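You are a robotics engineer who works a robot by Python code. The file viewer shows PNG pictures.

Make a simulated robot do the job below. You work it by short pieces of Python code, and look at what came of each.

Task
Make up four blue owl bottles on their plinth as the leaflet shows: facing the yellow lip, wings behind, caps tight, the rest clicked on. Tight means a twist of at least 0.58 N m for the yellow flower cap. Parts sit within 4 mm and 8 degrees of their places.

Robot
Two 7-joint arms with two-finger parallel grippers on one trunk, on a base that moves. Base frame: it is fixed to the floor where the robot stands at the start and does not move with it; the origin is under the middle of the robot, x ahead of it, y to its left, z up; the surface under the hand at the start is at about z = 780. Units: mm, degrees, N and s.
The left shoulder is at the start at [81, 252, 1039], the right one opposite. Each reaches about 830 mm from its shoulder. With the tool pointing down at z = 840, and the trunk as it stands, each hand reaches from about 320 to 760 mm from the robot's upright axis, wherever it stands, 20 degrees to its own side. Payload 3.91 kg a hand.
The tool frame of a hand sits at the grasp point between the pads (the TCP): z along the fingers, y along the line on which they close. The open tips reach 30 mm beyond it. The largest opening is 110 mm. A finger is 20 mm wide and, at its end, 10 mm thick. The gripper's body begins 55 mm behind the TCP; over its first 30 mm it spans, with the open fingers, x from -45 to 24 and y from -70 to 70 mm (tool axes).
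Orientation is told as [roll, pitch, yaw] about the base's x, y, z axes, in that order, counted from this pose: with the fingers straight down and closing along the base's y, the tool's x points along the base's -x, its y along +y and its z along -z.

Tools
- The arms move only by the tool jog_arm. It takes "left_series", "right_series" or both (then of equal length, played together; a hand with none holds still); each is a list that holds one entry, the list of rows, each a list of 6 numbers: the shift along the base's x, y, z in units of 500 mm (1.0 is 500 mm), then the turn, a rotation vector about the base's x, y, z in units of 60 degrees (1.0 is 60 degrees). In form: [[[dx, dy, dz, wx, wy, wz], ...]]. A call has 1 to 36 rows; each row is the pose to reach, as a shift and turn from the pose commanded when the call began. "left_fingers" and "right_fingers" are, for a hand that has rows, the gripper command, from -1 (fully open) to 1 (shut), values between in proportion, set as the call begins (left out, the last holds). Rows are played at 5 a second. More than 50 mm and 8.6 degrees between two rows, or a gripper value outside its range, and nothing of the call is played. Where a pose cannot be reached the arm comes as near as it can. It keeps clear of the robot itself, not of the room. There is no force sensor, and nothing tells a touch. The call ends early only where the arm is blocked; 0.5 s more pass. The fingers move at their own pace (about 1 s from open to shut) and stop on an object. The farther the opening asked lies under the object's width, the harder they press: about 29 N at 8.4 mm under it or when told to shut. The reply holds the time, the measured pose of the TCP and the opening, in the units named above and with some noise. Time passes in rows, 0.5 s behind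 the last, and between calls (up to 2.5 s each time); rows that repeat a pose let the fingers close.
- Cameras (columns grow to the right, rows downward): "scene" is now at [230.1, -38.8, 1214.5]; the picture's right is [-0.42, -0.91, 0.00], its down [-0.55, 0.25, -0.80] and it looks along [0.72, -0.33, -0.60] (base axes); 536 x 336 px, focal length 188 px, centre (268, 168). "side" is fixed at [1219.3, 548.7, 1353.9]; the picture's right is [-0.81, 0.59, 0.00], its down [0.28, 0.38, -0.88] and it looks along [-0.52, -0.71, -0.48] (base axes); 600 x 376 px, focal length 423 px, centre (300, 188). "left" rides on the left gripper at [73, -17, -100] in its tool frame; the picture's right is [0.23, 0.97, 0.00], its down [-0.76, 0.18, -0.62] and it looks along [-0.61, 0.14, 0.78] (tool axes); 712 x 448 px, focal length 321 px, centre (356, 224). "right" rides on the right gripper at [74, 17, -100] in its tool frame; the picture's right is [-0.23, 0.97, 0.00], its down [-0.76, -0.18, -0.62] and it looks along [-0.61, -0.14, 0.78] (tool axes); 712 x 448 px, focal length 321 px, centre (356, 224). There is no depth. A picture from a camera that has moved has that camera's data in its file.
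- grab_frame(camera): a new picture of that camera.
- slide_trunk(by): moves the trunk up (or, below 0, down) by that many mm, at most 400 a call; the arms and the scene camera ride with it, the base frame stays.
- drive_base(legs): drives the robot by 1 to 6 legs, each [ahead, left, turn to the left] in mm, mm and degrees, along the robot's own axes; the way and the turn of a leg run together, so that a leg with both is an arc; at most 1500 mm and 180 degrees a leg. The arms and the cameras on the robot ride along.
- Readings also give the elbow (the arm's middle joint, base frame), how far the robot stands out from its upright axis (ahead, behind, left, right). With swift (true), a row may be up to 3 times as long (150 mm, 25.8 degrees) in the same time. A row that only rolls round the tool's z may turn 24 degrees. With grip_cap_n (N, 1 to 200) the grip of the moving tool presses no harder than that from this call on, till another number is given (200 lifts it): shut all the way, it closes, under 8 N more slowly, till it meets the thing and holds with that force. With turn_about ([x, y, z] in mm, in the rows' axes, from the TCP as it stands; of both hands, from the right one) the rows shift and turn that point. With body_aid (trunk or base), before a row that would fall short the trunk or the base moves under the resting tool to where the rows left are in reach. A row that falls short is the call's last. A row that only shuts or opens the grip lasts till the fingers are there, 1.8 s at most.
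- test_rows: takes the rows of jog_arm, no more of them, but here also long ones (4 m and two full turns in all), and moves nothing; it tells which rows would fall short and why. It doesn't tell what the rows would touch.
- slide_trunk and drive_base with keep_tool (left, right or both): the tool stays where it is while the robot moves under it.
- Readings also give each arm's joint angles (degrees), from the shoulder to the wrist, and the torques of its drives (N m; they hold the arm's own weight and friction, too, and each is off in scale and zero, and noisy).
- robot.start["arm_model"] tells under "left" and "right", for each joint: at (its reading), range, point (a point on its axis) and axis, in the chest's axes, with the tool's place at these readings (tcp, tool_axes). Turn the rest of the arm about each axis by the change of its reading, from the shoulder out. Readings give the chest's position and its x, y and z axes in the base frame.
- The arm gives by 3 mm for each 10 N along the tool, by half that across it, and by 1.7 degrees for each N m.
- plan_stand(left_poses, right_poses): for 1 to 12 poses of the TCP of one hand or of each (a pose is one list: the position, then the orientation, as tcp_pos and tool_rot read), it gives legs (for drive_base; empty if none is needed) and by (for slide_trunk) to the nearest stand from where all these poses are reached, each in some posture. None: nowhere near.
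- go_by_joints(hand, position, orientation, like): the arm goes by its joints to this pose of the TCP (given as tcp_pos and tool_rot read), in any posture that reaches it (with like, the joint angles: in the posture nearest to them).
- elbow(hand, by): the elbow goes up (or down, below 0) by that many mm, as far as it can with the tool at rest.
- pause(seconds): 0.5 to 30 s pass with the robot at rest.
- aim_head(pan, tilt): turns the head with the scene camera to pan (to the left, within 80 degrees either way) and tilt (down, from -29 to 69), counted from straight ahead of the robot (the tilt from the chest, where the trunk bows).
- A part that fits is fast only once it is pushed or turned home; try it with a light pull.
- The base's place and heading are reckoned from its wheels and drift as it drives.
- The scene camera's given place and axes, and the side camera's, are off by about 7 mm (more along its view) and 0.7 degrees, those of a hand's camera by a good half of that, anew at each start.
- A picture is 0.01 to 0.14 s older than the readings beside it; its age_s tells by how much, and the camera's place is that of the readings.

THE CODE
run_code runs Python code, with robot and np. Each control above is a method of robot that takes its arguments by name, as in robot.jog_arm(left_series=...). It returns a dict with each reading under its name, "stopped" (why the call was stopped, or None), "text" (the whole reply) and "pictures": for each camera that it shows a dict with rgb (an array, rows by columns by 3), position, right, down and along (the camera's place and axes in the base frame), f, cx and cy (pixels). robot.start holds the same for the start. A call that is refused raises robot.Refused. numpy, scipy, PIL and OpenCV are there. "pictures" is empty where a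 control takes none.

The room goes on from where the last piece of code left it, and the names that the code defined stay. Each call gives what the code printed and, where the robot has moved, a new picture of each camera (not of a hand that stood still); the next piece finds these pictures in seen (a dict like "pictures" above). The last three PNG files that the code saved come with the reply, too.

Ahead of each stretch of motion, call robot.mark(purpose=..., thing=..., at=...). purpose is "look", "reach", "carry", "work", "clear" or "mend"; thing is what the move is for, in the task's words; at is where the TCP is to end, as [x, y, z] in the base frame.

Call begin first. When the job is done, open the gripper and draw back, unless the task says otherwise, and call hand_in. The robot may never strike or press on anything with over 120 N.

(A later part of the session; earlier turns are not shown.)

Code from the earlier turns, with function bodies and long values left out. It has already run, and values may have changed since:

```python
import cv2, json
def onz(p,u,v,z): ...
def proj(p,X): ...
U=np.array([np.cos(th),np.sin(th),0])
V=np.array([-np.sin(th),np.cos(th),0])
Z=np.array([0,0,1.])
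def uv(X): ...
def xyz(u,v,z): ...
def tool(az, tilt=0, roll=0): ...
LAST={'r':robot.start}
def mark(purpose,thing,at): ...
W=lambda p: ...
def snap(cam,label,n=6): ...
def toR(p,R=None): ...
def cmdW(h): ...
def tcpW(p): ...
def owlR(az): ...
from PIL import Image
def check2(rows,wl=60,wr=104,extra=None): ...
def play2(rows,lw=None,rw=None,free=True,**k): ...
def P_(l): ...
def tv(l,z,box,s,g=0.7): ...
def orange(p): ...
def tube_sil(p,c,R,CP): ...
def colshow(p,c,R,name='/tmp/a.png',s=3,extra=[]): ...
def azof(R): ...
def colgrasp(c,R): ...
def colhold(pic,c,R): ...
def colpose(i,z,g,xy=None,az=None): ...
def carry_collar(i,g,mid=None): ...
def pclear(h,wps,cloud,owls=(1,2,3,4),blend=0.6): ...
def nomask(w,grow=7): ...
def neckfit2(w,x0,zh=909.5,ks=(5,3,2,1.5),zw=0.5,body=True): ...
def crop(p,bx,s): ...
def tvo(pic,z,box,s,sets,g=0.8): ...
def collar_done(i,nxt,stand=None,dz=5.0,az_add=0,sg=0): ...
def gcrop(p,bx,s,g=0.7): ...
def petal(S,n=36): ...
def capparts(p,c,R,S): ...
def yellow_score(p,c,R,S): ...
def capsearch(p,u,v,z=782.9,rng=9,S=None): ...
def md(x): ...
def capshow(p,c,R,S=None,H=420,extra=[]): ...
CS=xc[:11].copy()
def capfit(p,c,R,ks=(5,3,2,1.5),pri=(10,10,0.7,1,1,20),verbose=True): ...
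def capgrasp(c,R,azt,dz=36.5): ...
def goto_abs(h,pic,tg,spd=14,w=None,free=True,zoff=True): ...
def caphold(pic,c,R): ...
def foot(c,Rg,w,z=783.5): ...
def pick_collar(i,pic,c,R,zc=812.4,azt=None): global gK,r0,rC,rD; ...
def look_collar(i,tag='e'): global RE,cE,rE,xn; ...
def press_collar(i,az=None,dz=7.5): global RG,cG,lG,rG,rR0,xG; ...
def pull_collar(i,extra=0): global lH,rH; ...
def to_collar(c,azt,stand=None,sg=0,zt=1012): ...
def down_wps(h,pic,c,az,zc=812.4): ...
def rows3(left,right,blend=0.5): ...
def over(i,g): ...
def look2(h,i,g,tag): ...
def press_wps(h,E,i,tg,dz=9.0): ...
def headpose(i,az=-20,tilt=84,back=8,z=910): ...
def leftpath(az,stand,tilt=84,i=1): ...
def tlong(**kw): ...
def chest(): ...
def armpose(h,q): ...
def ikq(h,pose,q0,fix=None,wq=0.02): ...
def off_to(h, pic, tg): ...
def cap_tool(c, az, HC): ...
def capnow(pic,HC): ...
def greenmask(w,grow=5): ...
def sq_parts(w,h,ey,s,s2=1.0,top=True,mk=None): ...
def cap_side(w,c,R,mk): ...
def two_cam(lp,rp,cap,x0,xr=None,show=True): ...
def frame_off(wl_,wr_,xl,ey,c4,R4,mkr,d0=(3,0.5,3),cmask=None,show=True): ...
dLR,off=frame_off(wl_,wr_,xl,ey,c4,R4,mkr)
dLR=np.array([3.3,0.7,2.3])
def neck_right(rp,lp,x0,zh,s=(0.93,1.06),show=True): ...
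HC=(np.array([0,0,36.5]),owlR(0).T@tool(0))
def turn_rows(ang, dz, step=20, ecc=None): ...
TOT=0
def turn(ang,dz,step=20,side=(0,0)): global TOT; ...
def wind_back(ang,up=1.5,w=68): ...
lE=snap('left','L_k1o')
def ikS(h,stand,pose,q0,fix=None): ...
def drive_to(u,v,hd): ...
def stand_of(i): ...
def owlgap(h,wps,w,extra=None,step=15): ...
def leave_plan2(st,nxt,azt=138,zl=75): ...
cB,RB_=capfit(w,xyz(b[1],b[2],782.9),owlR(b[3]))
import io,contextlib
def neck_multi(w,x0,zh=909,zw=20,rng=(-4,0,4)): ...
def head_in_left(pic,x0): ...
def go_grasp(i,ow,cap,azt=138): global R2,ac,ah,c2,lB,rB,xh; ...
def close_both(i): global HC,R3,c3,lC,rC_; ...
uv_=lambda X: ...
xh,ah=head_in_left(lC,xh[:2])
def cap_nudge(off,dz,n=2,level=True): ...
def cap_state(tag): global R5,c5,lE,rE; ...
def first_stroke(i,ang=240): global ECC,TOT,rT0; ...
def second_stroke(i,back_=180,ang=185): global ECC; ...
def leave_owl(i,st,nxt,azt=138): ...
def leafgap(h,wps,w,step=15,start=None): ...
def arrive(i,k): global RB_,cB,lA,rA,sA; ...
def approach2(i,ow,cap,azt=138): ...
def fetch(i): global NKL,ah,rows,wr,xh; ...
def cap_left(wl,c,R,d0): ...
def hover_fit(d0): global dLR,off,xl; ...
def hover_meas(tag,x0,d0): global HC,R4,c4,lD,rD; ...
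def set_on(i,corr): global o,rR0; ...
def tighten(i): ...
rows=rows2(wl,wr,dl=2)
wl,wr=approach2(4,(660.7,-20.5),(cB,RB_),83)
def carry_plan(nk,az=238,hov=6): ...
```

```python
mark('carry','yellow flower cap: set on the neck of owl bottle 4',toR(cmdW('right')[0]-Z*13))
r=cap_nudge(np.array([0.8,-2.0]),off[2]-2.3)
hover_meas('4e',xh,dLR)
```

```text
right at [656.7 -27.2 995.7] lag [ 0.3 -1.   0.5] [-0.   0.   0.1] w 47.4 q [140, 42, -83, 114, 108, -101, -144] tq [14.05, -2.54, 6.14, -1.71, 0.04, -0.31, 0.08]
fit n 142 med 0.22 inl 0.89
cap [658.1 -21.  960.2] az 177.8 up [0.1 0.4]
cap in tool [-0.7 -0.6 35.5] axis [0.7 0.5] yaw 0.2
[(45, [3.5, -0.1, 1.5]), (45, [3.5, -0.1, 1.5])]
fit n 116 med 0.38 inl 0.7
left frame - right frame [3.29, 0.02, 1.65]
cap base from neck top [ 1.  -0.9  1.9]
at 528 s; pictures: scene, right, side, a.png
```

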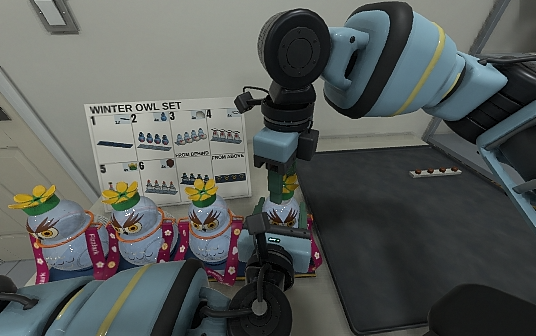

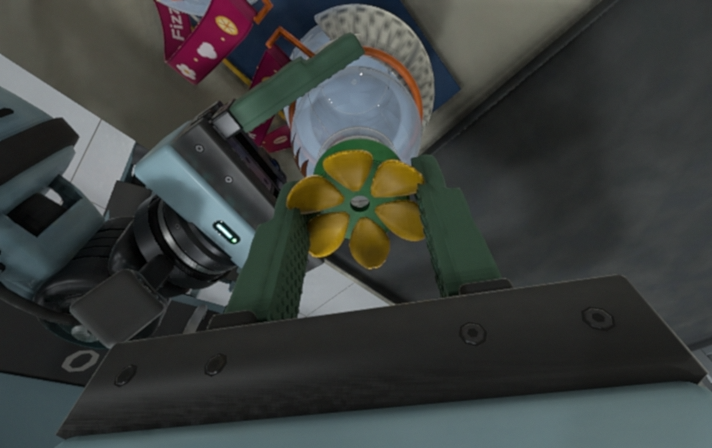

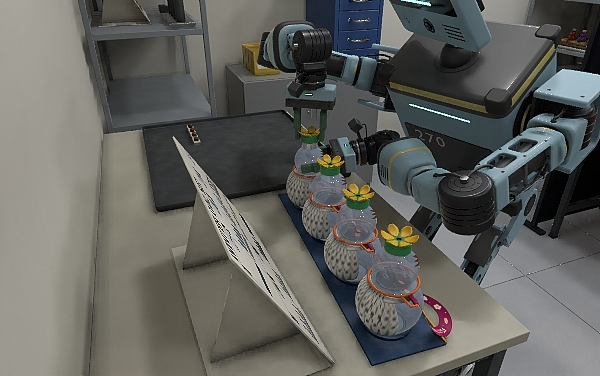

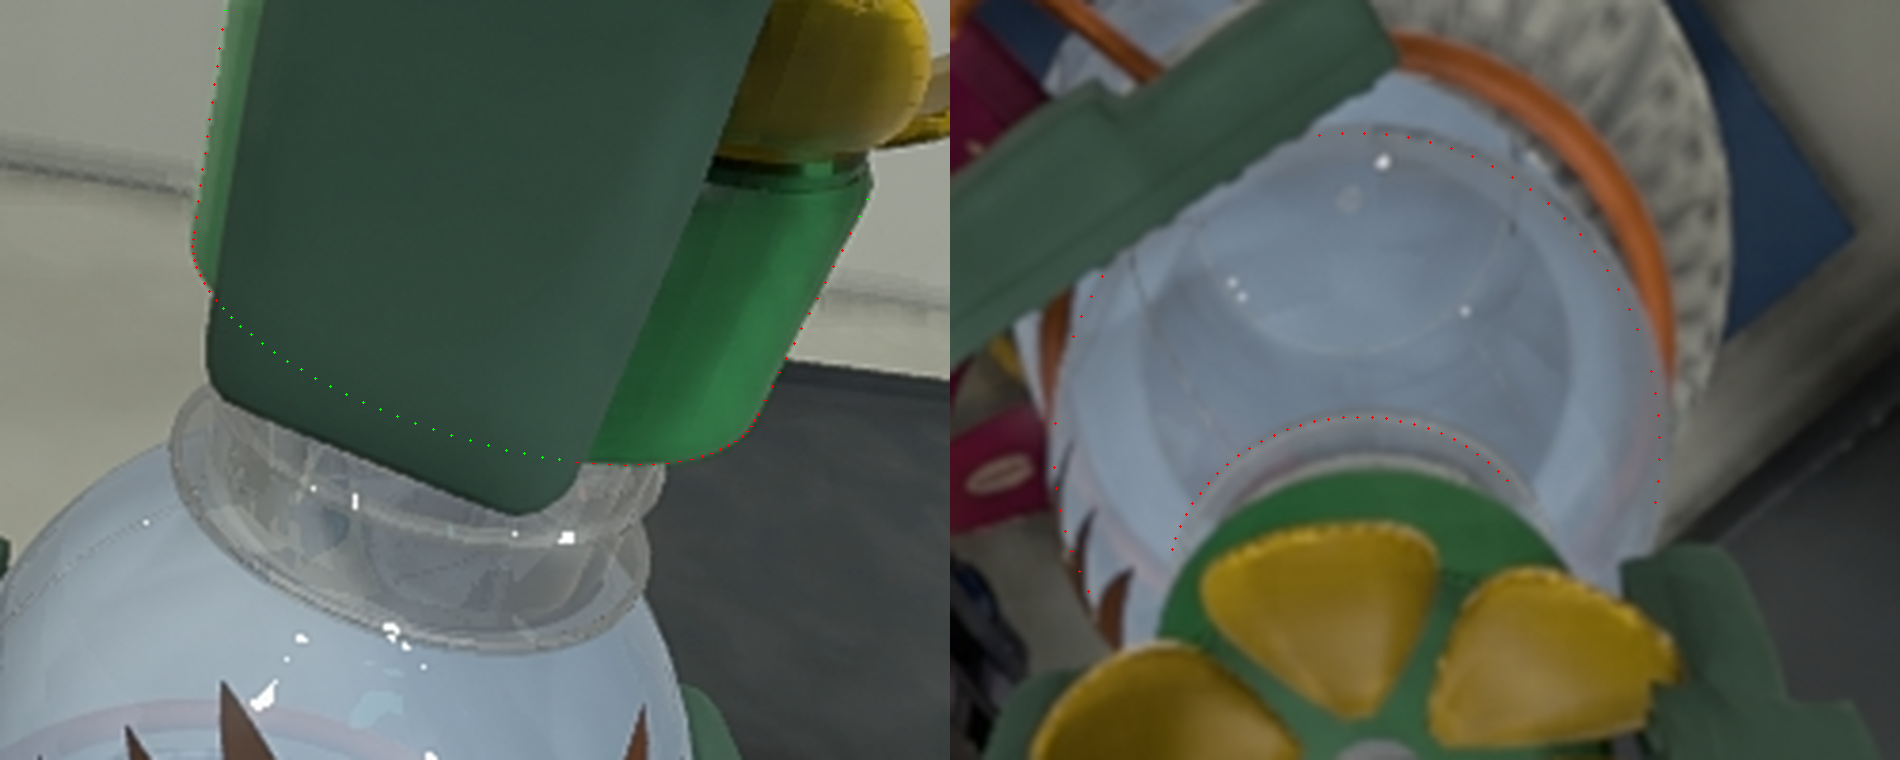

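```python
set_on(4,(0.5,-0.7))
```

```text
right at [656.3 -25.9 989.2] lag [ 0.5 -0.4 -1. ] [-0.1  0.2  0. ] w 47.4 q [140, 42, -84, 114, 107, -101, -144] tq [14.42, -2.93, 6.67, -2.1, -0.01, -0.32, 0.0]
[ 1.   1.4  1.9 -0.3  0.1  0.1]
fit n 141 med 0.2 inl 0.87
cap [657.7 -19.7 953.9] az 177.8 up [0.2 0.6]
cap in tool [-0.7 -0.5 35.4] axis [0.8 0.4] yaw 0.2
fit n 53 med 0.21 inl 0.96
d [3.  0.3 2.4] cap base from neck top [ 0.3  0.6 -3.7]
  right at [654.6 -26.  985.9] lag [-1.3 -0.2  0.4] [-0.2 -0.2 -0. ] w 47.4 q [139, 42, -84, 114, 107, -100, -144] tq [12.57, -3.86, 5.94, -0.76, 0.33, 0.42, 0.2]
[-3.1  2.8 -3.5  0.2 -0.2 -0.1]
fit n 142 med 0.22 inl 0.87
cap [656.1 -20.1 950.4] az 177.8 up [-0.   0.9]
cap in tool [-1.  -0.5 35.5] axis [1.1 0.4] yaw 0.2
fit n 54 med 0.13 inl 0.98
d [3.4 0.7 2.1] cap base from neck top [ 0.1  0.3 -6.7]
at 530 s; pictures: scene, right, side, a.png
```

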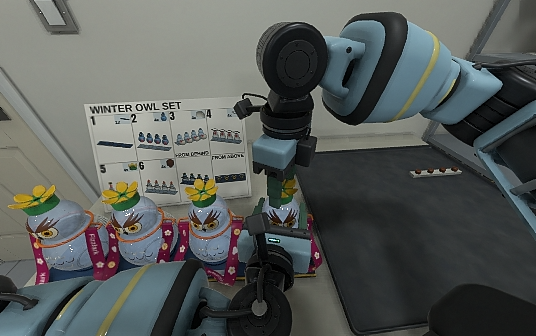

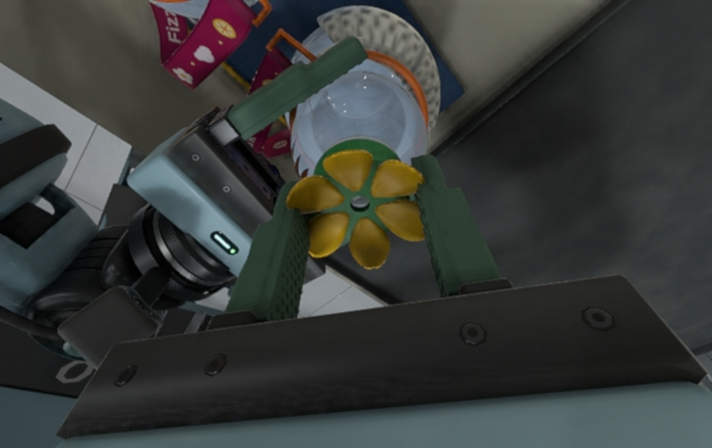

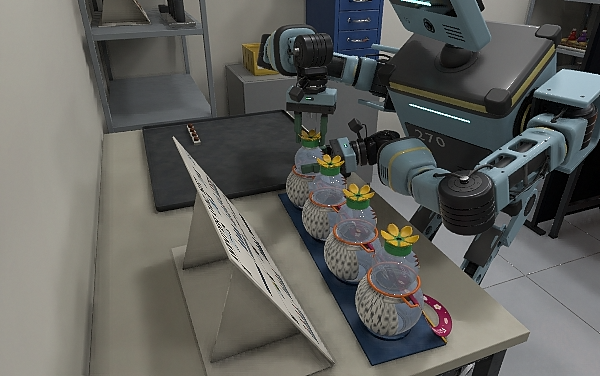

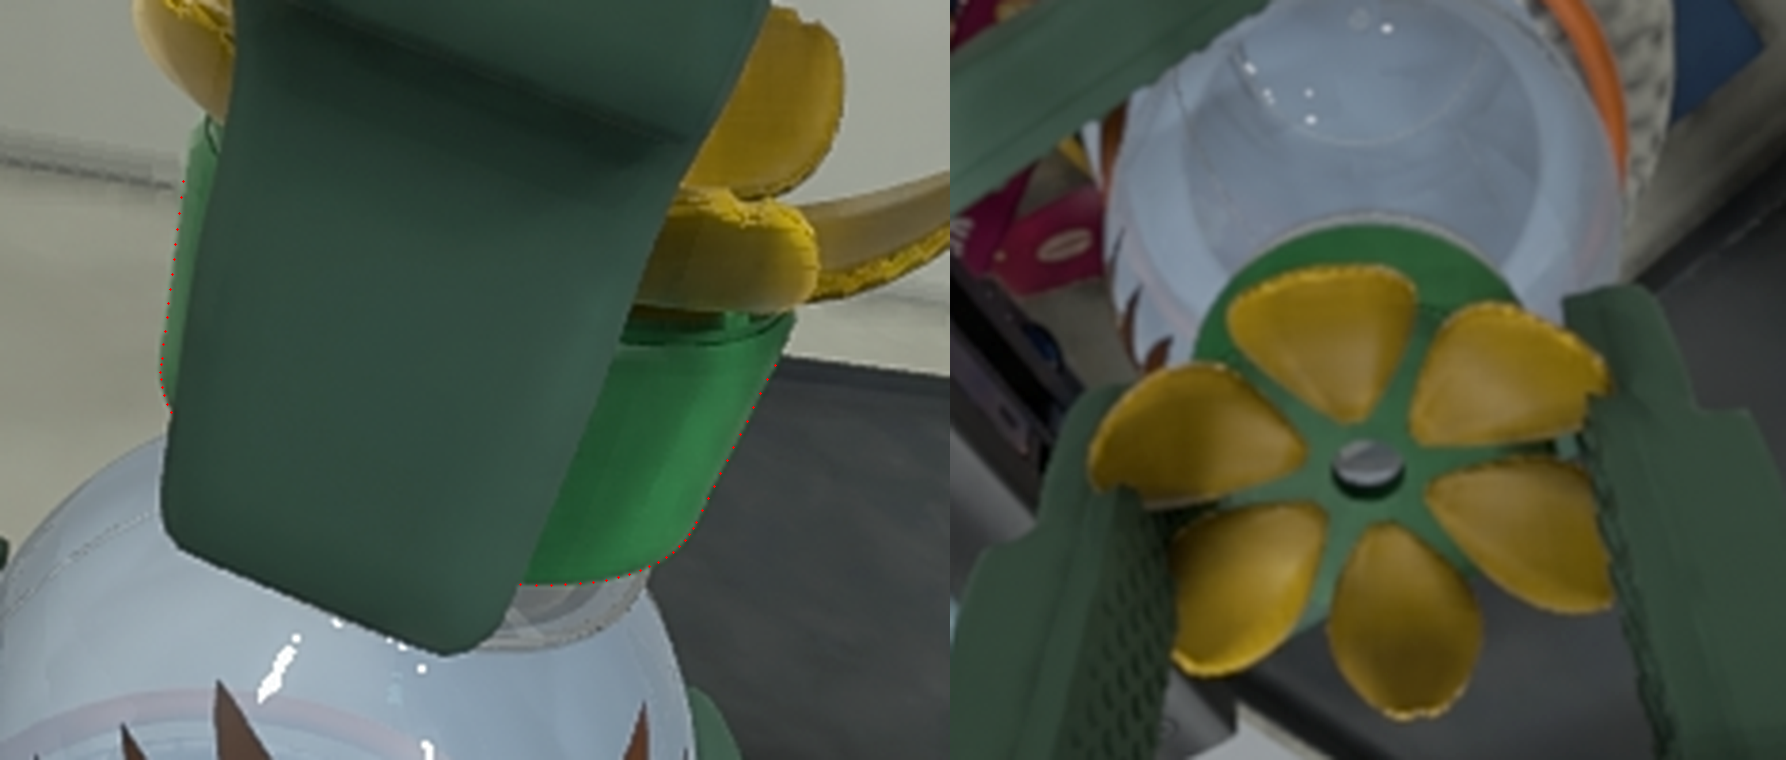

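```python
def tighten(i):
    t=LAST['r']['right_joint torques'][6]; n=0; r=LAST['r']
    while t<0.8 and n<5:
        a=454-TOT if (n==0 and t<0.4 and TOT<450) else (1.5 if t>0.62 else 5)
        r=turn(float(a),0.1,step=10); n+=1; t=r['right_joint torques'][6]
    a=snap('left','L_k%dz'%i); b=snap('right','R_k%dz'%i)
    Image.fromarray(np.hstack([gcrop(p,(240,60,480,310),3.5,0.9) for p in (lE,a)])).save('/tmp/a.png'); return r
r=first_stroke(4); o=cap_state('4h')
if -11<o[2]<-9.0:
    r=second_stroke(4,ang=190)
    if r: r=tighten(4)
```

```text
right at [655.9 -24.7 983.2] lag [ 0.4 -0.7  0.1] [-0.2 -0.5 -0.1] w 47.4 q [152, 41, -100, 115, 112, -90, 93] tq [11.41, -3.95, 5.9, -1.33, 1.0, 0.74, 0.25]
  left at [652.4 -23.7 910.5] lag [-0.2  0.7  0.4] [-0.1  0.4  0. ] w 69.0 q [109, 1, -98, 116, -8, -82, -90] tq [14.94, -4.52, 9.65, 2.02, -1.85, 0.13, 0.0]
tq7 0.25 R [-1.4  5.4 -4.1  0.1  0.7 -0.2] L [ 3.8 -4.2  3.3  0.1 -0.1  0.3]
fit n 136 med 0.35 inl 0.74
cap [660.1 -19.3 946. ] az 296.8 up [-0.5  1.7]
cap in tool [-1.5 -1.  37.3] axis [-0.7  1.5] yaw 1.1
fit n 61 med 0.19 inl 0.95
d [-0.6  0.4  4.4] cap base from neck top [-0.3 -0.3 -9.6]
  right at [654.8 -26.1 984.5] lag [-0.  -0.   0.2] [-0.1  0.2  0.2] w 67.7 q [138, 42, -82, 115, 107, -101, -83] tq [14.44, -1.62, 6.54, -1.06, 0.16, -0.24, 0.06]
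fit n 172 med 0.32 inl 0.82
cap [656.8 -18.2 949.6] az 117.3 up [-0.7 -0.3]
cap in tool [-0.3 -1.4 34.9] axis [-0.2  0.4] yaw 0.9
fit n 61 med 0.18 inl 1.0
d [2.3 0.  1.1] cap base from neck top [-0.9  0.6 -9.2]
cap [-0.3 -1.4 34.9]
  right at [653.8 -25.3 984. ] lag [-1.1  0.1 -0.3] [0.1 0.2 0. ] w 48.0 q [138, 42, -82, 115, 106, -101, -83] tq [14.79, -1.62, 6.55, -1.63, -0.12, -0.66, 0.09]
  right at [656.8 -25.  981.9] lag [-0.2 -1.3 -0. ] [-0.4  0.   0.3] w 48.1 q [152, 41, -100, 114, 112, -90, 102] tq [12.41, -2.93, 6.2, -2.21, 0.49, 0.51, 0.4]
total 430 tq7 0.4 R [ 0.6  3.7 -2.1  0.2  0.6 -0.3] L [ 3.1 -4.5  4.8  0.2  0.3  0.5] w 68.7 48.1
  right at [655.8 -24.3 982.4] lag [-1.3 -0.5  0.6] [-0.3 -0.1  0.9] w 48.1 q [152, 41, -101, 114, 112, -90, 107] tq [12.17, -3.7, 5.92, -2.17, 0.58, 0.96, 0.77]
total 435.0 tq7 0.77 R [-0.3  6.6 -3.6  0.   0.4 -0.7] L [ 0.8 -1.   2.  -0.1 -0.3 -0. ] w 68.7 48.1
  right at [656.  -24.3 982.2] lag [-1.  -0.5  0.5] [-0.2 -0.1  1.1] w 47.8 q [152, 41, -101, 114, 112, -90, 108] tq [12.68, -3.21, 6.09, -2.17, 0.46, 1.07, 0.82]
total 436.5 tq7 0.82 R [-0.7  5.4 -3.2  0.4  0.3 -0.7] L [ 2.  -2.1  3.3  0.   0.   0.1] w 68.7 47.8
at 540 s; pictures: scene, right, left, side, a.png
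```

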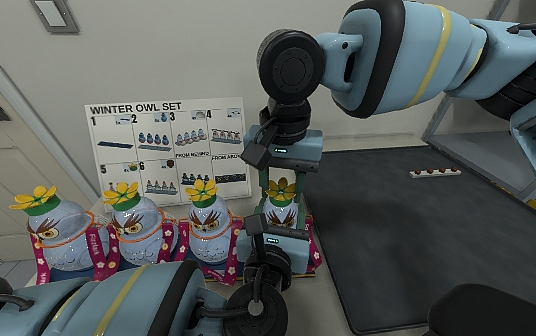

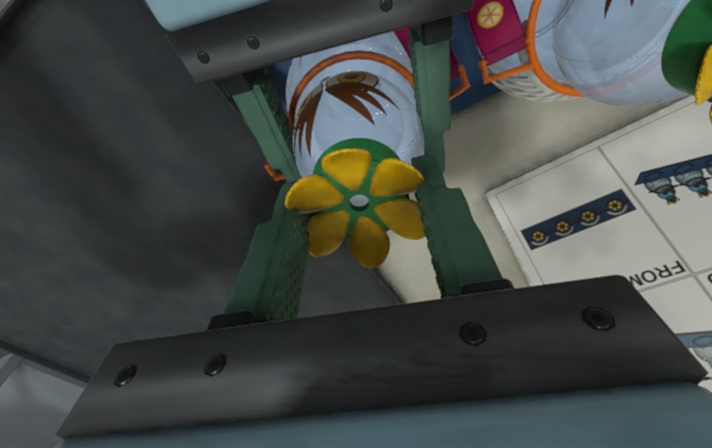

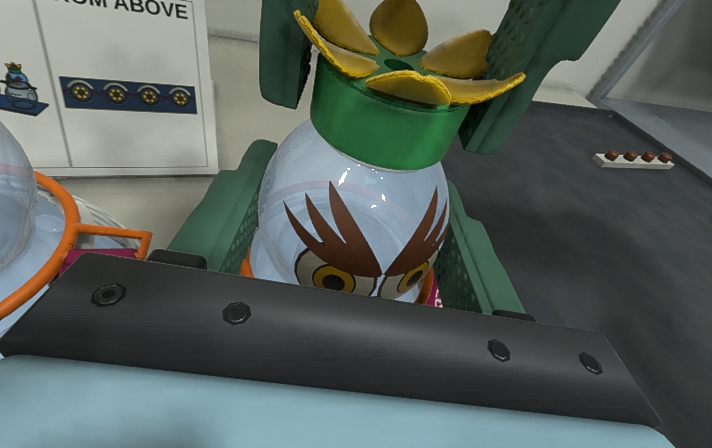

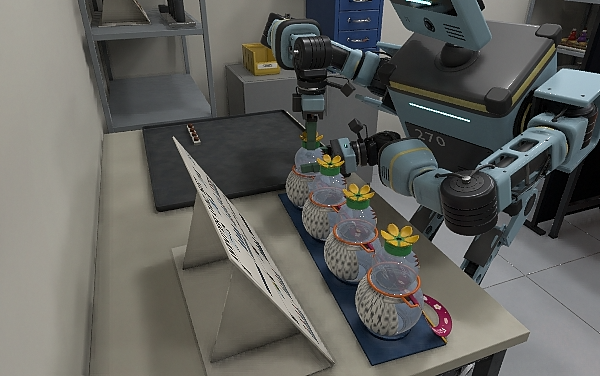

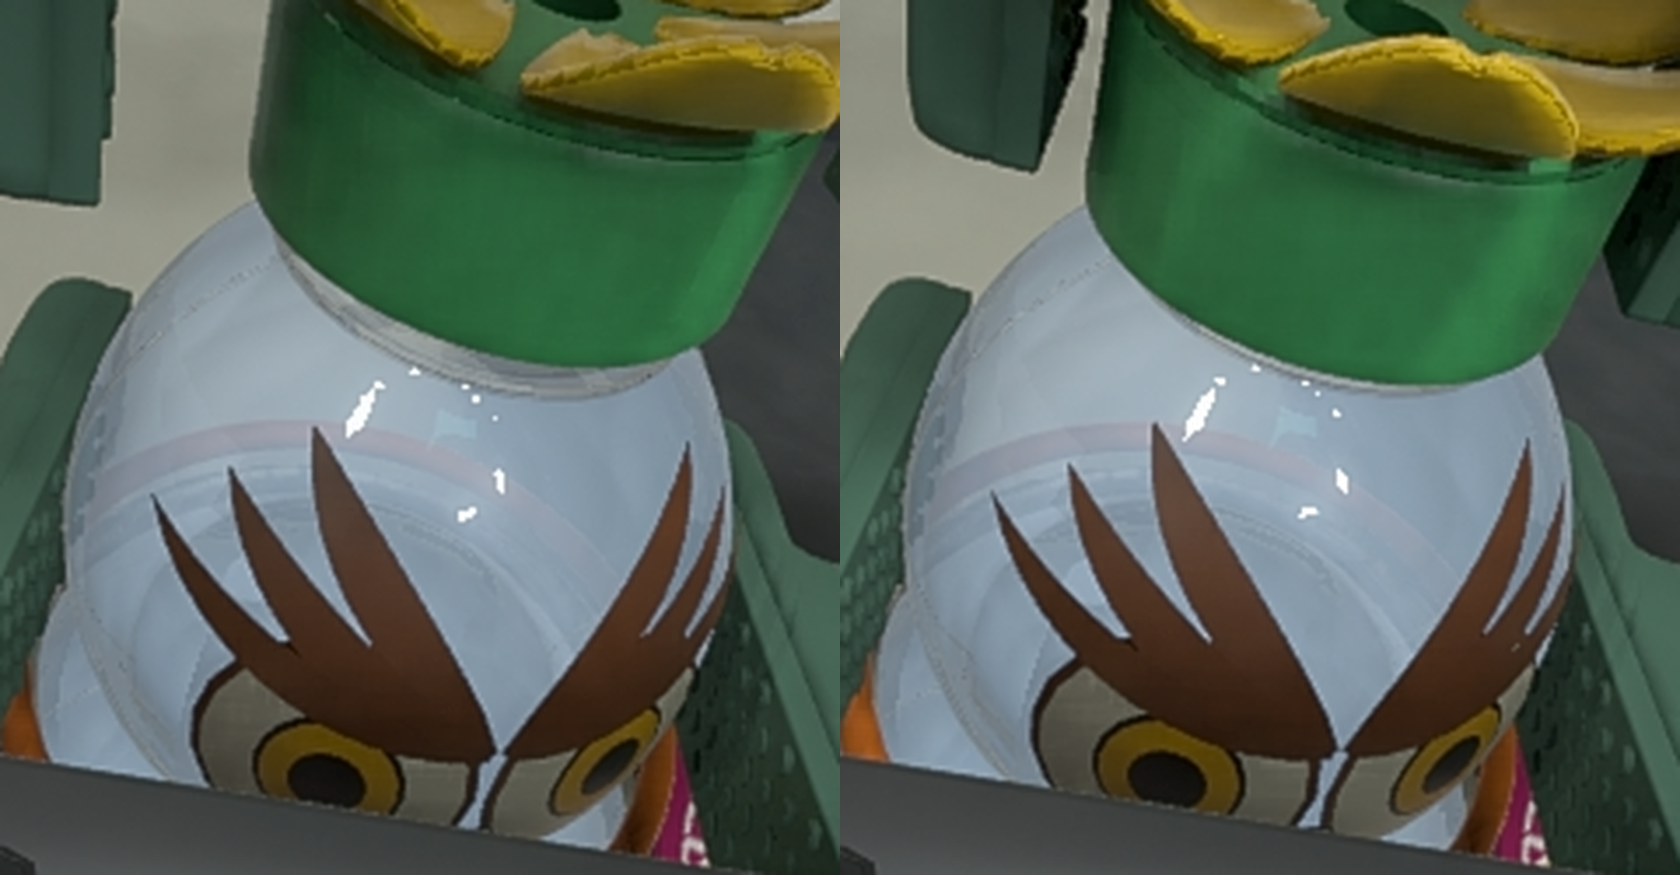

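```python
r=turn(6,-0.3,step=6,side=(0.2,-0.7))
if r['right_joint torques'][6]<1.05: r=turn(5,0.05)
a=snap('left','L_k4y')
Image.fromarray(np.hstack([gcrop(P_(l),(300,110,460,190),5,0.9) for l in ('L_k3z','L_k4y')])).save('/tmp/a.png')
```

```text
right at [655.9 -25.3 981.8] lag [-1.4 -0.7 -0.2] [-0.2 -0.   1.3] w 47.8 q [150, 42, -99, 114, 111, -91, 114] tq [12.05, -2.56, 5.16, -3.27, 0.08, 0.84, 1.01]
total 442.5 tq7 1.01 R [ 3.   5.3 -4.4  0.2  0.6 -0.9] L [-0.4  0.   5.8  0.3  0.5  0.2] w 68.7 47.8
  right at [656.5 -26.1 982.1] lag [-0.8 -1.5  0.1] [-0.1 -0.1  1.6] w 47.8 q [151, 42, -99, 115, 111, -90, 119] tq [12.4, -2.39, 5.94, -2.51, 0.12, 0.42, 1.29]
total 447.5 tq7 1.29 R [-0.5  3.4 -3.   0.1  0.  -1.2] L [ 0.1 -0.8  5.1  0.1  0.1  0.9] w 68.7 47.8
at 541 s; pictures: scene, right, side, a.png
```

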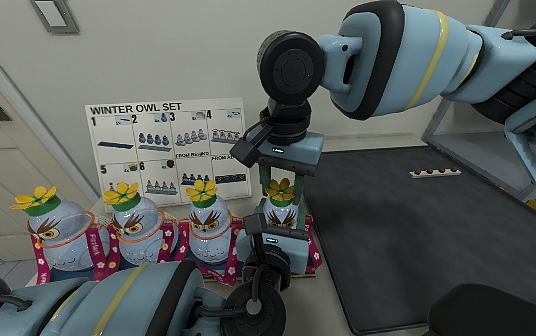

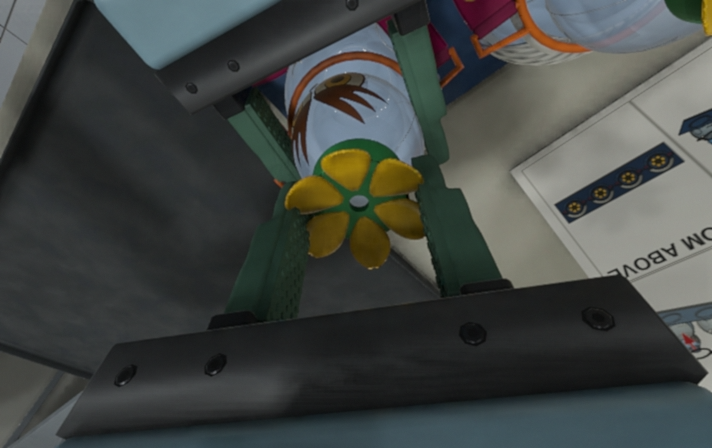

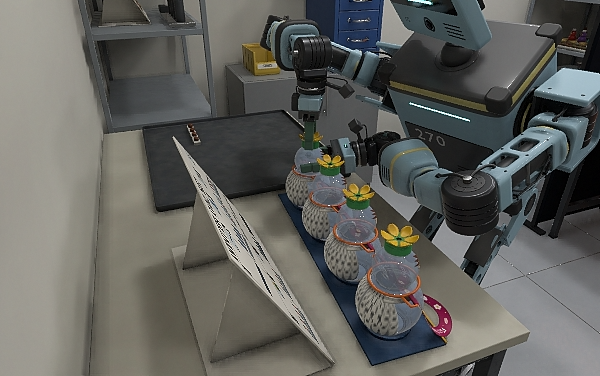

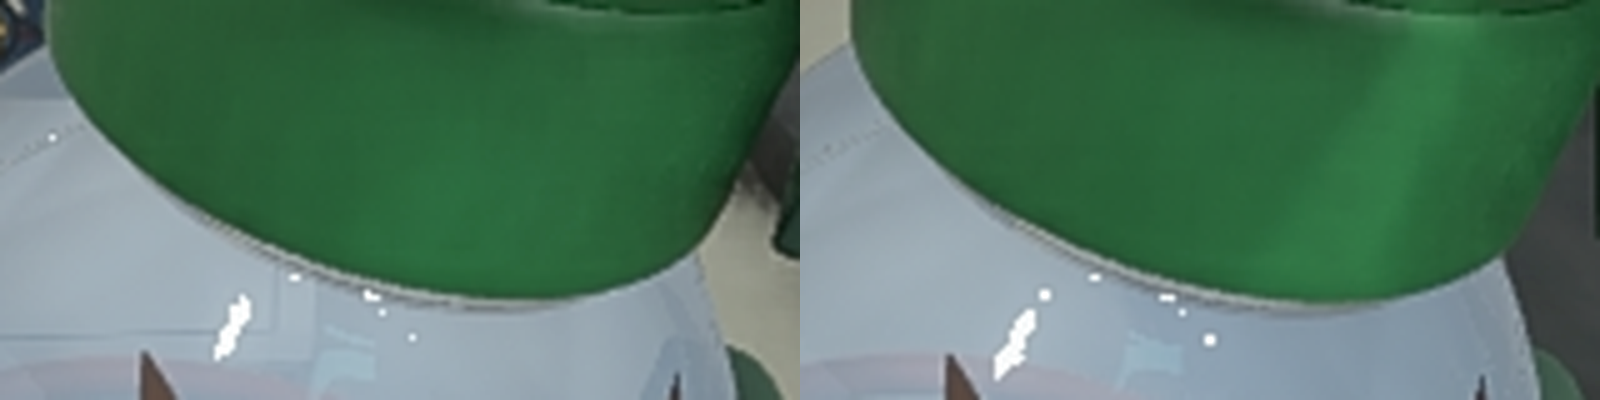

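```python
lZ0=snap('left','L_k4x')
r=turn(4,0.0)
if r['right_joint torques'][6]<1.55: r=turn(3,0.0)
a=snap('left','L_k4w'); b=snap('right','R_k4w')
Image.fromarray(np.hstack([gcrop(p,(240,60,480,310),3.5,0.9) for p in (P_('L_k4i'),a)])).save('/tmp/a.png')
```

```text
right at [656.3 -25.4 982.7] lag [-1.  -0.6  0.7] [-0.3 -0.   1.8] w 47.8 q [151, 42, -99, 114, 112, -90, 123] tq [13.81, -1.7, 5.81, -3.31, -0.08, 0.1, 1.31]
total 451.5 tq7 1.31 R [ 1.5  2.  -0.5  0.1  0.2 -1.2] L [ 0.6 -0.8  4.1  0.2  0.2  0.9] w 68.7 47.8
  right at [656.2 -26.1 981.8] lag [-1.2 -1.3 -0.1] [-0.2 -0.   1.8] w 47.8 q [151, 42, -99, 114, 112, -90, 126] tq [13.23, -2.67, 5.17, -2.76, 0.0, 0.14, 1.39]
total 454.5 tq7 1.39 R [ 0.3  3.9 -2.6 -0.3  0.  -1.3] L [-0.9 -2.   3.3  0.1 -0.3  1.3] w 68.7 47.8
at 543 s; pictures: scene, right, side, a.png
```

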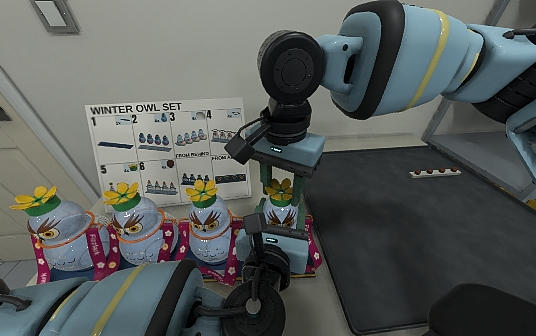

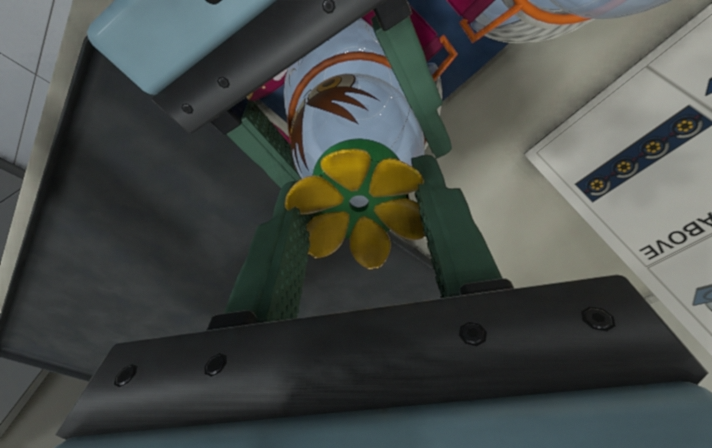

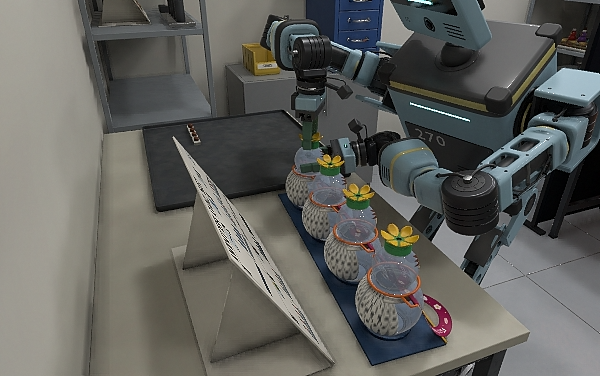

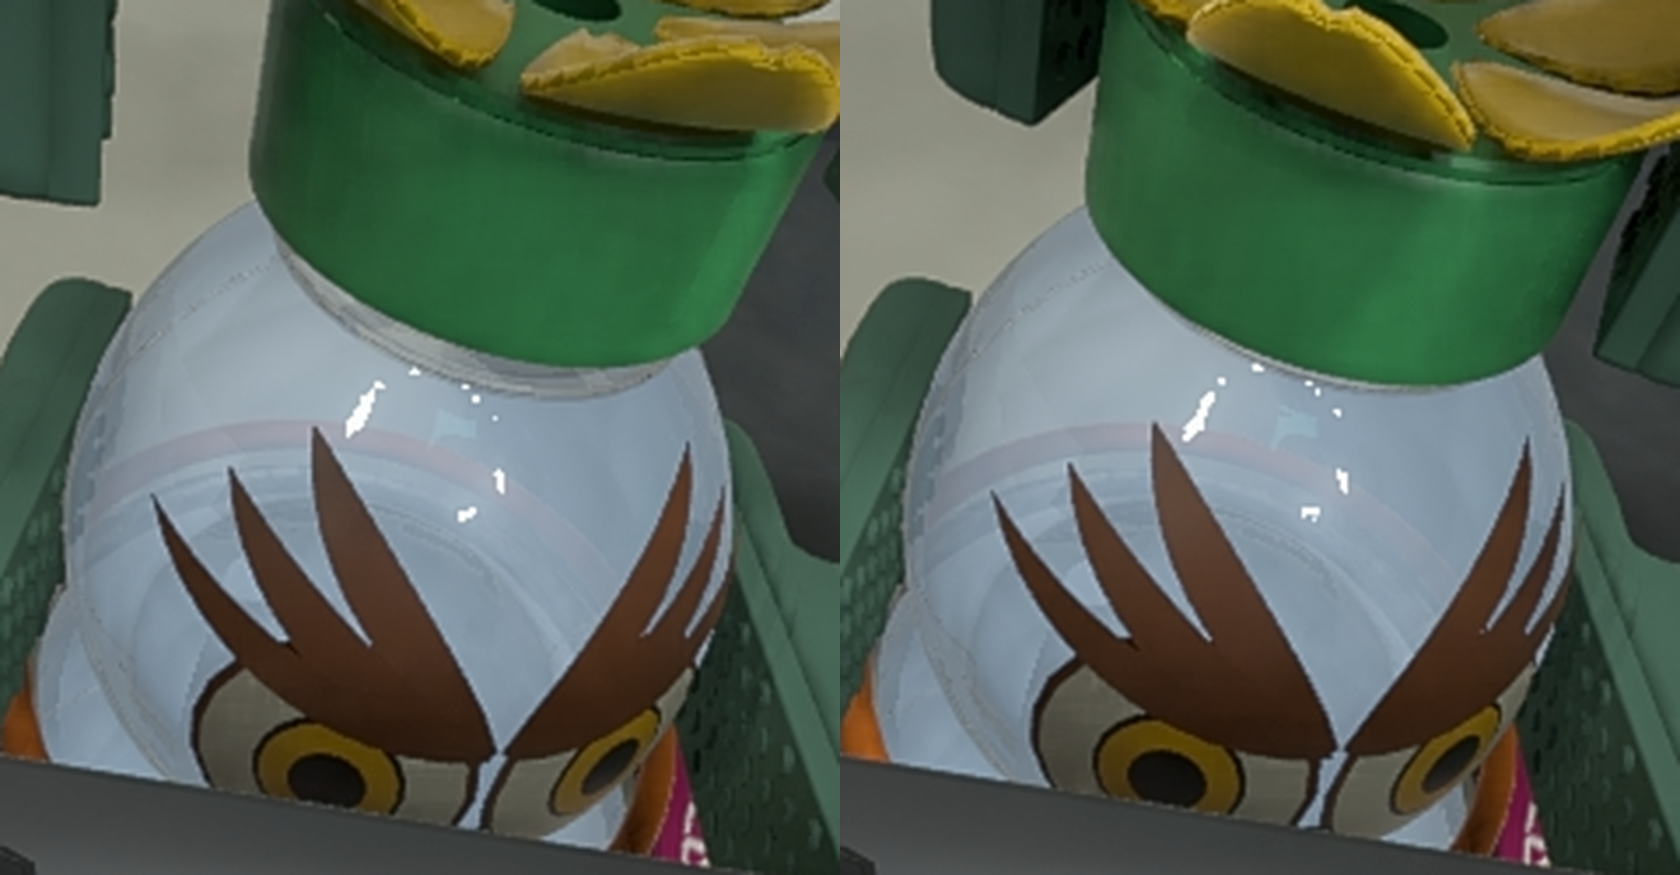

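```python
def capaz(lab):
    p=P_(lab); HC_=(np.array([0,0,36.5]),owlR(0).T@tool(0))
    s=io.StringIO()
    with contextlib.redirect_stdout(s): c,R=capfit(W(p),*capnow(p,HC_),pri=(3,3,2,4,4,10))
    return azof(R)
def lyaw(lab):
    R=tcpW(P_(lab))[1]; return np.degrees(np.arctan2(R[:,2]@V,R[:,2]@U))
def faceshift(a,b):
    A=np.asarray(P_(a)['rgb'],np.float32).mean(2); B=np.asarray(P_(b)['rgb'],np.float32).mean(2)
    T=A[225:285,320:410]; m=cv2.matchTemplate(B[215:295,308:422],T,cv2.TM_CCOEFF_NORMED); y,x=np.unravel_index(m.argmax(),m.shape)
    f=lambda a,b,c:0.5*(a-c)/(a-2*b+c); return x+f(*m[y,x-1:x+2])-12
for i,(r0,r1) in {1:('1j','1o'),2:('2g','2z'),3:('3g','3z'),4:('4g','4w')}.items():
    d=(capaz('R_k'+r0)-capaz('R_k'+r1)); d=d+60*round((452-d)/60); dl=lyaw('L_k'+r0)-lyaw('L_k'+r1); fs=faceshift('L_k'+r0,'L_k'+r1)
    print(i,round(d,1),'left yaw',round(dl,1),'face px',round(fs,2),'net',round(d-dl+fs*0.43,1))
```

```text
1 451.4 left yaw 1.2 face px -0.33 net 450.1
2 452.8 left yaw 2.1 face px -1.95 net 449.9
3 453.2 left yaw 1.8 face px -1.92 net 450.6
4 451.7 left yaw 1.9 face px -0.81 net 449.4
at 543 s; pictures: none, as the robot has not moved
```

```python
r=turn(2,0.0)
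a=snap('left','L_k4v'); b=snap('right','R_k4v')
r0,r1='4g','4v'; d=(capaz('R_k'+r0)-capaz('R_k'+r1)); d=d+60*round((452-d)/60); dl=lyaw('L_k'+r0)-lyaw('L_k'+r1); fs=faceshift('L_k'+r0,'L_k'+r1)
print(round(d,1),'left yaw',round(dl,1),'face px',round(fs,2),'net',round(d-dl+fs*0.43,1))
# the studs, as seen so far
ims=[]
for lab in ('L_k4v','L_k4a','S_k4a','R_w4b','R_c4b','R_c3l2','R_c2m','R_ch5'):
    try: w=W(P_(lab))
    except Exception as e: print(lab,'?'); continue
    q=proj(w,xyz(885,-570,795)[None])[0]; print(lab,np.round(q),round(np.linalg.norm(w['position']-xyz(885,-570,795))))
```

```text
right at [656.5 -25.7 982.6] lag [-0.9 -0.8  0.6] [-0.1  0.3  2.2] w 47.8 q [151, 42, -99, 114, 112, -90, 127] tq [13.16, -1.88, 6.23, -3.84, -0.21, 0.4, 1.44]
total 456.5 tq7 1.44 R [ 2.7  4.  -0.7 -0.   0.3 -1.3] L [-0.1 -1.8  1.4  0.1 -0.1  1.1] w 68.8 47.8
453.1 left yaw 2.4 face px -1.96 net 449.9
L_k4v [615. 153.] 697
L_k4a [575. 192.] 748
S_k4a [428. 172.] 863
R_w4b [427. 230.] 355
R_c4b [130. 283.] 304
R_c3l2 [179. 193.] 430
R_c2m [ 53. 253.] 242
R_ch5 [93. 89.] 431
at 543 s; pictures: scene, side
```

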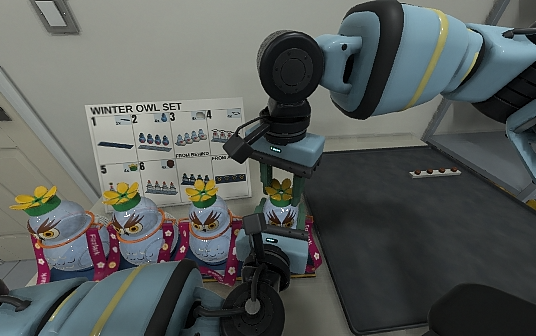

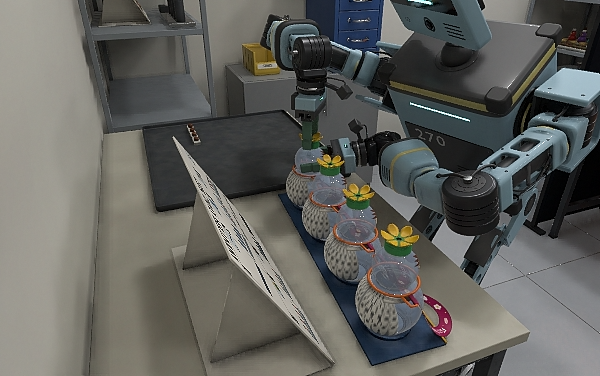

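```python
ims=[]
for lab,hw in (('R_w4b',90),('R_c4b',110),('R_c3l2',80),('R_c2m',120),('R_ch5',80),('L_k4v',55)):
    w=W(P_(lab)); q=proj(w,xyz(885,-570,795)[None])[0]; x0=int(np.clip(q[0]-hw,0,712-2*hw)); y0=int(np.clip(q[1]-hw*0.7,0,448-hw*1.4))
    ims.append(cv2.resize(np.array(gcrop(w,(x0,y0,x0+2*hw,int(y0+1.4*hw)),4,0.7)),(640,448),interpolation=cv2.INTER_AREA))
Image.fromarray(np.vstack([np.hstack(ims[:3]),np.hstack(ims[3:])])).save('/tmp/a.png')
Image.fromarray(np.hstack([gcrop(P_('L_k2c'),(185,10,320,150),6,0.9),gcrop(P_('L_k3c'),(130,50,270,190),6,0.9)])).save('/tmp/b.png')
```

```text
at 543 s; pictures: a.png, b.png
```

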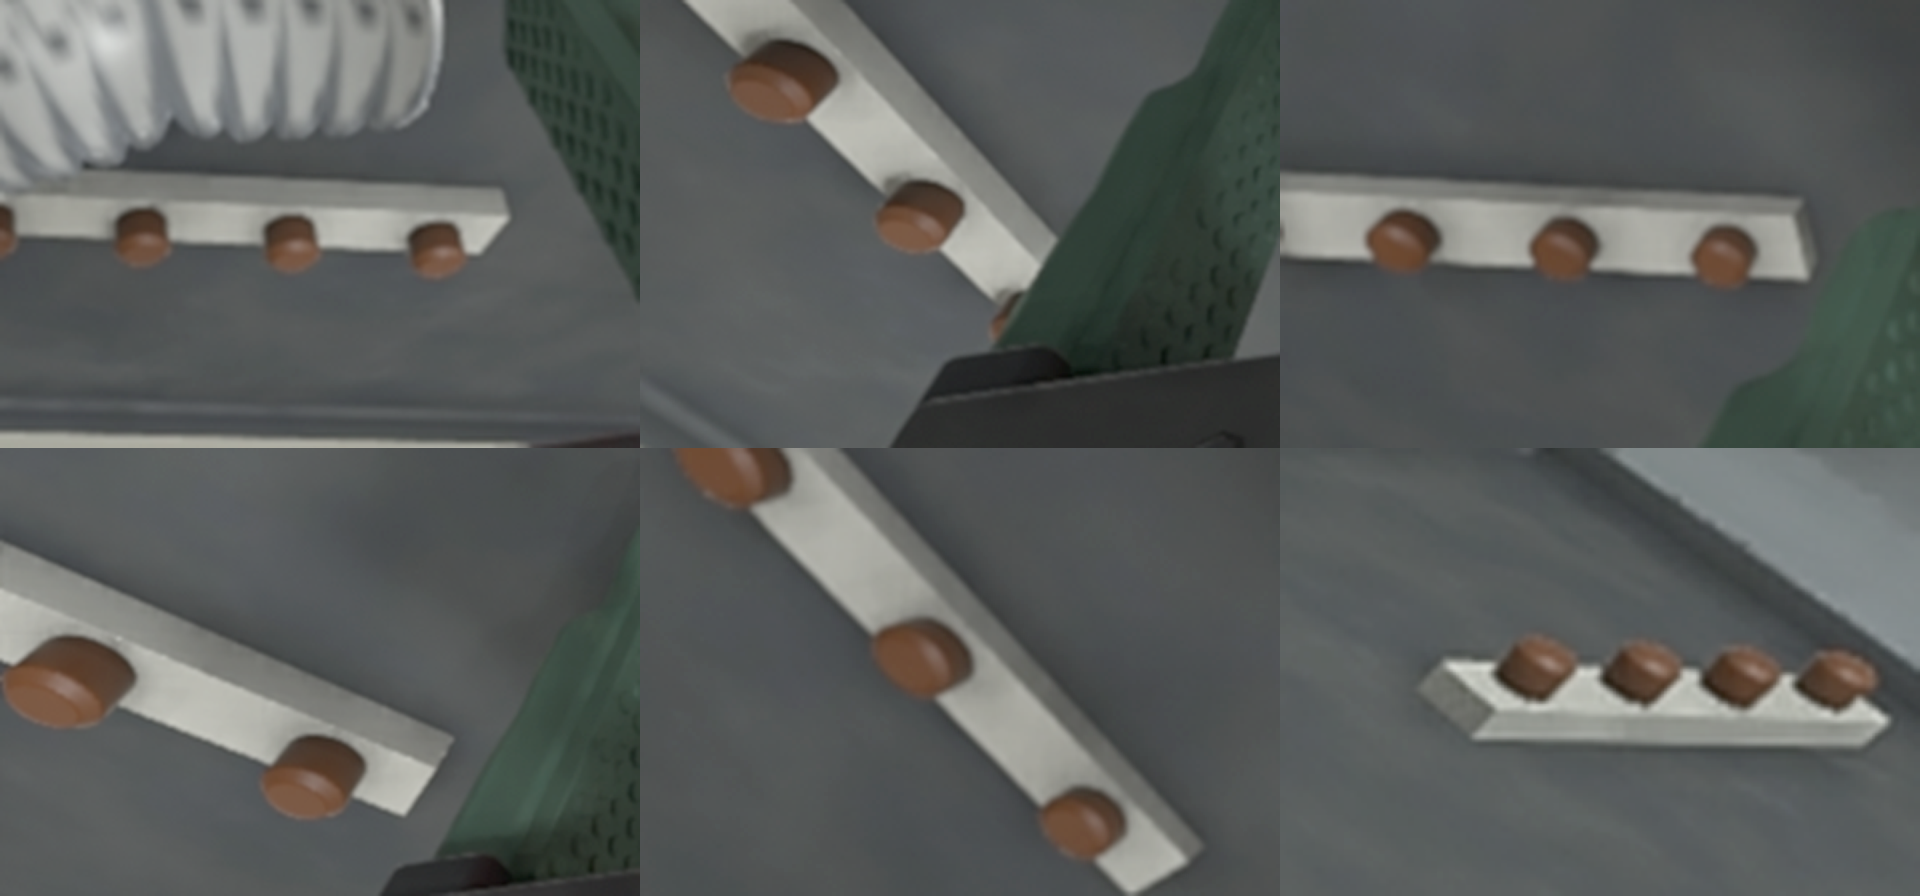

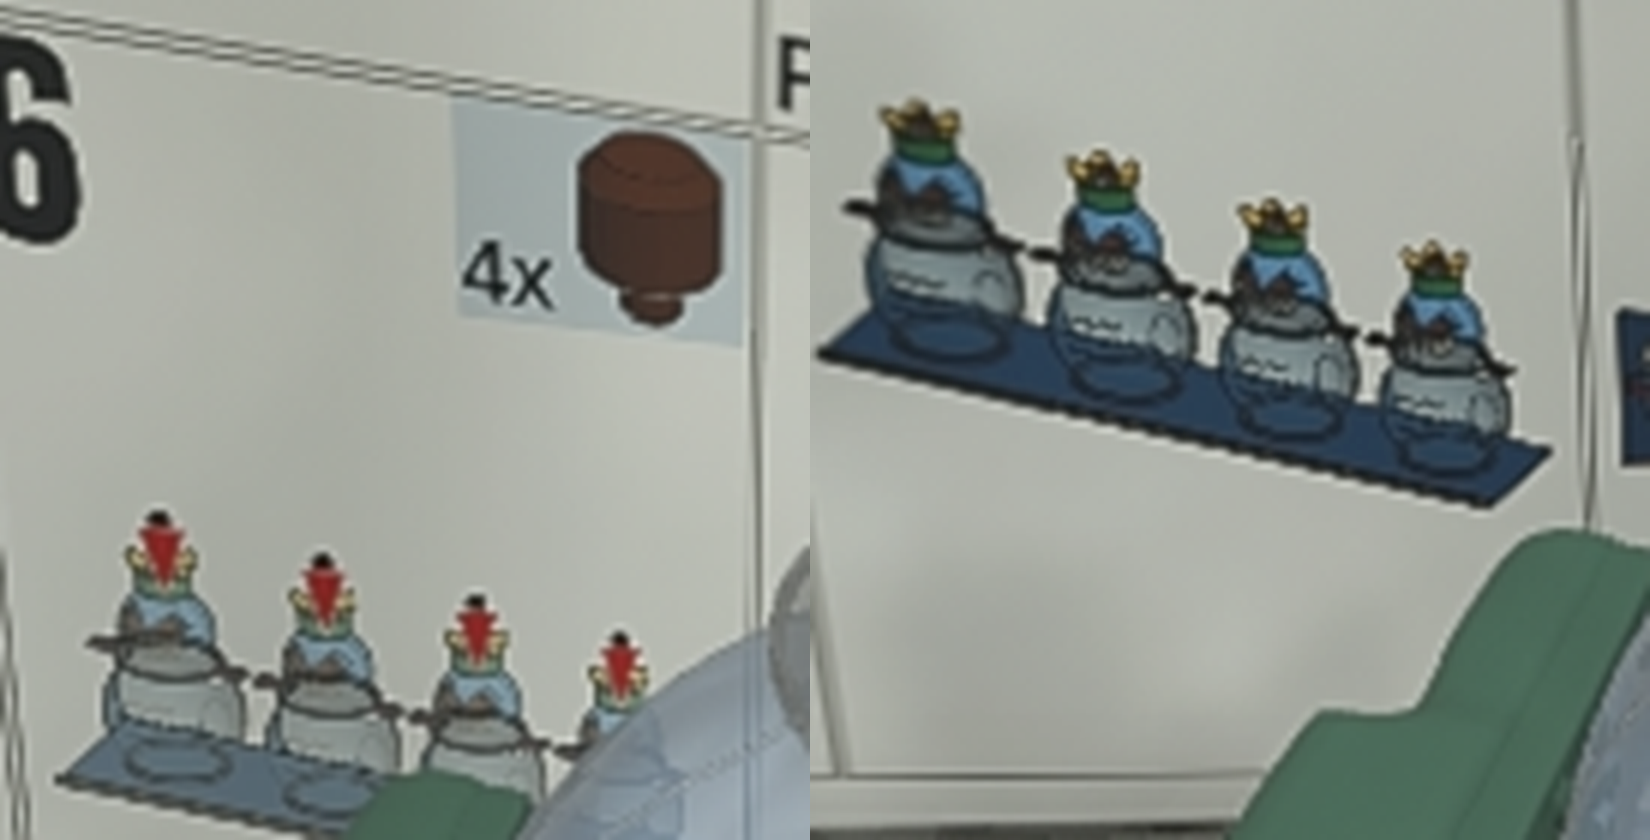

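```python
print(np.round(petal(CS)[::4],1).tolist())
def brown(w):
    a=np.asarray(w['rgb'],float); return ((a[...,0]-a[...,2]>14)&(a[...,0]-a[...,1]>11)&(a[...,1]>=a[...,2]-2)&(a[...,0]<150)&(a[...,0]-a[...,1]<60)).astype(np.uint8)
def stud_blobs(w,z=801):
    n,lab,st_,cen=cv2.connectedComponentsWithStats(brown(w)); out=[]
    for k in range(1,n):
        if st_[k,4]<25: continue
        X=onz(w,cen[k,0]+.5,cen[k,1]+.5,z); u,v,_=uv(X)
        if 830<u<940 and -700<v<-470: out.append((round(u,1),round(v,1),st_[k,4],np.round(cen[k]+.5,1).tolist()))
    return sorted(out,key=lambda a:-a[1])
for lab in ('R_w4b','R_c4b','R_c3l2','R_c2m','R_ch5','L_k4v','L_k4a','L_k4c'):
    w=W(P_(lab)); print(lab,uv(w['position']),stud_blobs(w))
```

```text
[[7.0, 0.0, 17.9], [9.6, 3.5, 18.3], [16.2, 7.7, 19.3], [23.7, 9.1, 22.1], [28.6, 4.2, 27.1], [28.6, -4.2, 27.1], [23.7, -9.1, 22.1], [16.2, -7.7, 19.3], [9.6, -3.5, 18.3]]
R_w4b [ 602.2 -690.4  971.7] [(np.float64(887.7), np.float64(-533.0), np.int32(173), [459.4, 238.2]), (np.float64(889.1), np.float64(-578.9), np.int32(175), [418.3, 236.5]), (np.float64(890.6), np.float64(-624.5), np.int32(175), [376.4, 234.8]), (np.float64(892.9), np.float64(-670.6), np.int32(161), [332.8, 233.5])]
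R_c4b [ 679.7 -722.   959. ] [(np.float64(893.2), np.float64(-536.2), np.int32(26), [142.0, 317.0]), (np.float64(887.2), np.float64(-578.9), np.int32(456), [114.8, 281.6]), (np.float64(888.9), np.float64(-624.3), np.int32(597), [67.2, 235.6]), (np.float64(885.8), np.float64(-669.8), np.int32(667), [12.0, 174.0])]
R_c3l2 [ 661.4 -381.4 1110.8] [(np.float64(889.5), np.float64(-534.4), np.int32(172), [208.6, 201.9]), (np.float64(891.1), np.float64(-580.4), np.int32(172), [168.5, 200.0]), (np.float64(892.3), np.float64(-626.4), np.int32(188), [128.0, 197.9]), (np.float64(893.7), np.float64(-672.4), np.int32(195), [87.2, 196.0])]
R_c2m [ 684.7 -524.8  922.8] [(np.float64(887.9), np.float64(-533.0), np.int32(796), [116.8, 292.9]), (np.float64(888.7), np.float64(-578.6), np.int32(1165), [24.7, 256.7])]
R_ch5 [ 608.8 -545.3 1125.3] [(np.float64(885.1), np.float64(-530.6), np.int32(250), [122.4, 126.3]), (np.float64(886.5), np.float64(-576.7), np.int32(324), [81.7, 84.7]), (np.float64(887.5), np.float64(-622.3), np.int32(434), [34.3, 35.7])]
L_k4v [577.6  22.4 996.4] [(np.float64(880.4), np.float64(-532.9), np.int32(90), [604.9, 151.3]), (np.float64(881.3), np.float64(-578.8), np.int32(81), [623.1, 152.0]), (np.float64(881.6), np.float64(-623.1), np.int32(84), [640.0, 152.8]), (np.float64(882.5), np.float64(-669.5), np.int32(81), [656.5, 153.5])]
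L_k4a [ 547.5   25.5 1096.8] [(np.float64(884.1), np.float64(-536.7), np.int32(41), [564.3, 189.8]), (np.float64(884.7), np.float64(-582.7), np.int32(56), [581.8, 190.0]), (np.float64(885.8), np.float64(-629.0), np.int32(58), [598.4, 190.0]), (np.float64(887.0), np.float64(-675.8), np.int32(58), [614.4, 190.0])]
L_k4c [577.3  18.7 996.3] [(np.float64(884.9), np.float64(-538.3), np.int32(64), [620.2, 157.4]), (np.float64(885.7), np.float64(-583.4), np.int32(82), [639.0, 158.6]), (np.float64(886.1), np.float64(-628.2), np.int32(84), [656.8, 159.9]), (np.float64(887.2), np.float64(-675.0), np.int32(82), [674.1, 160.9])]
at 543 s; pictures: none, as the robot has not moved
```

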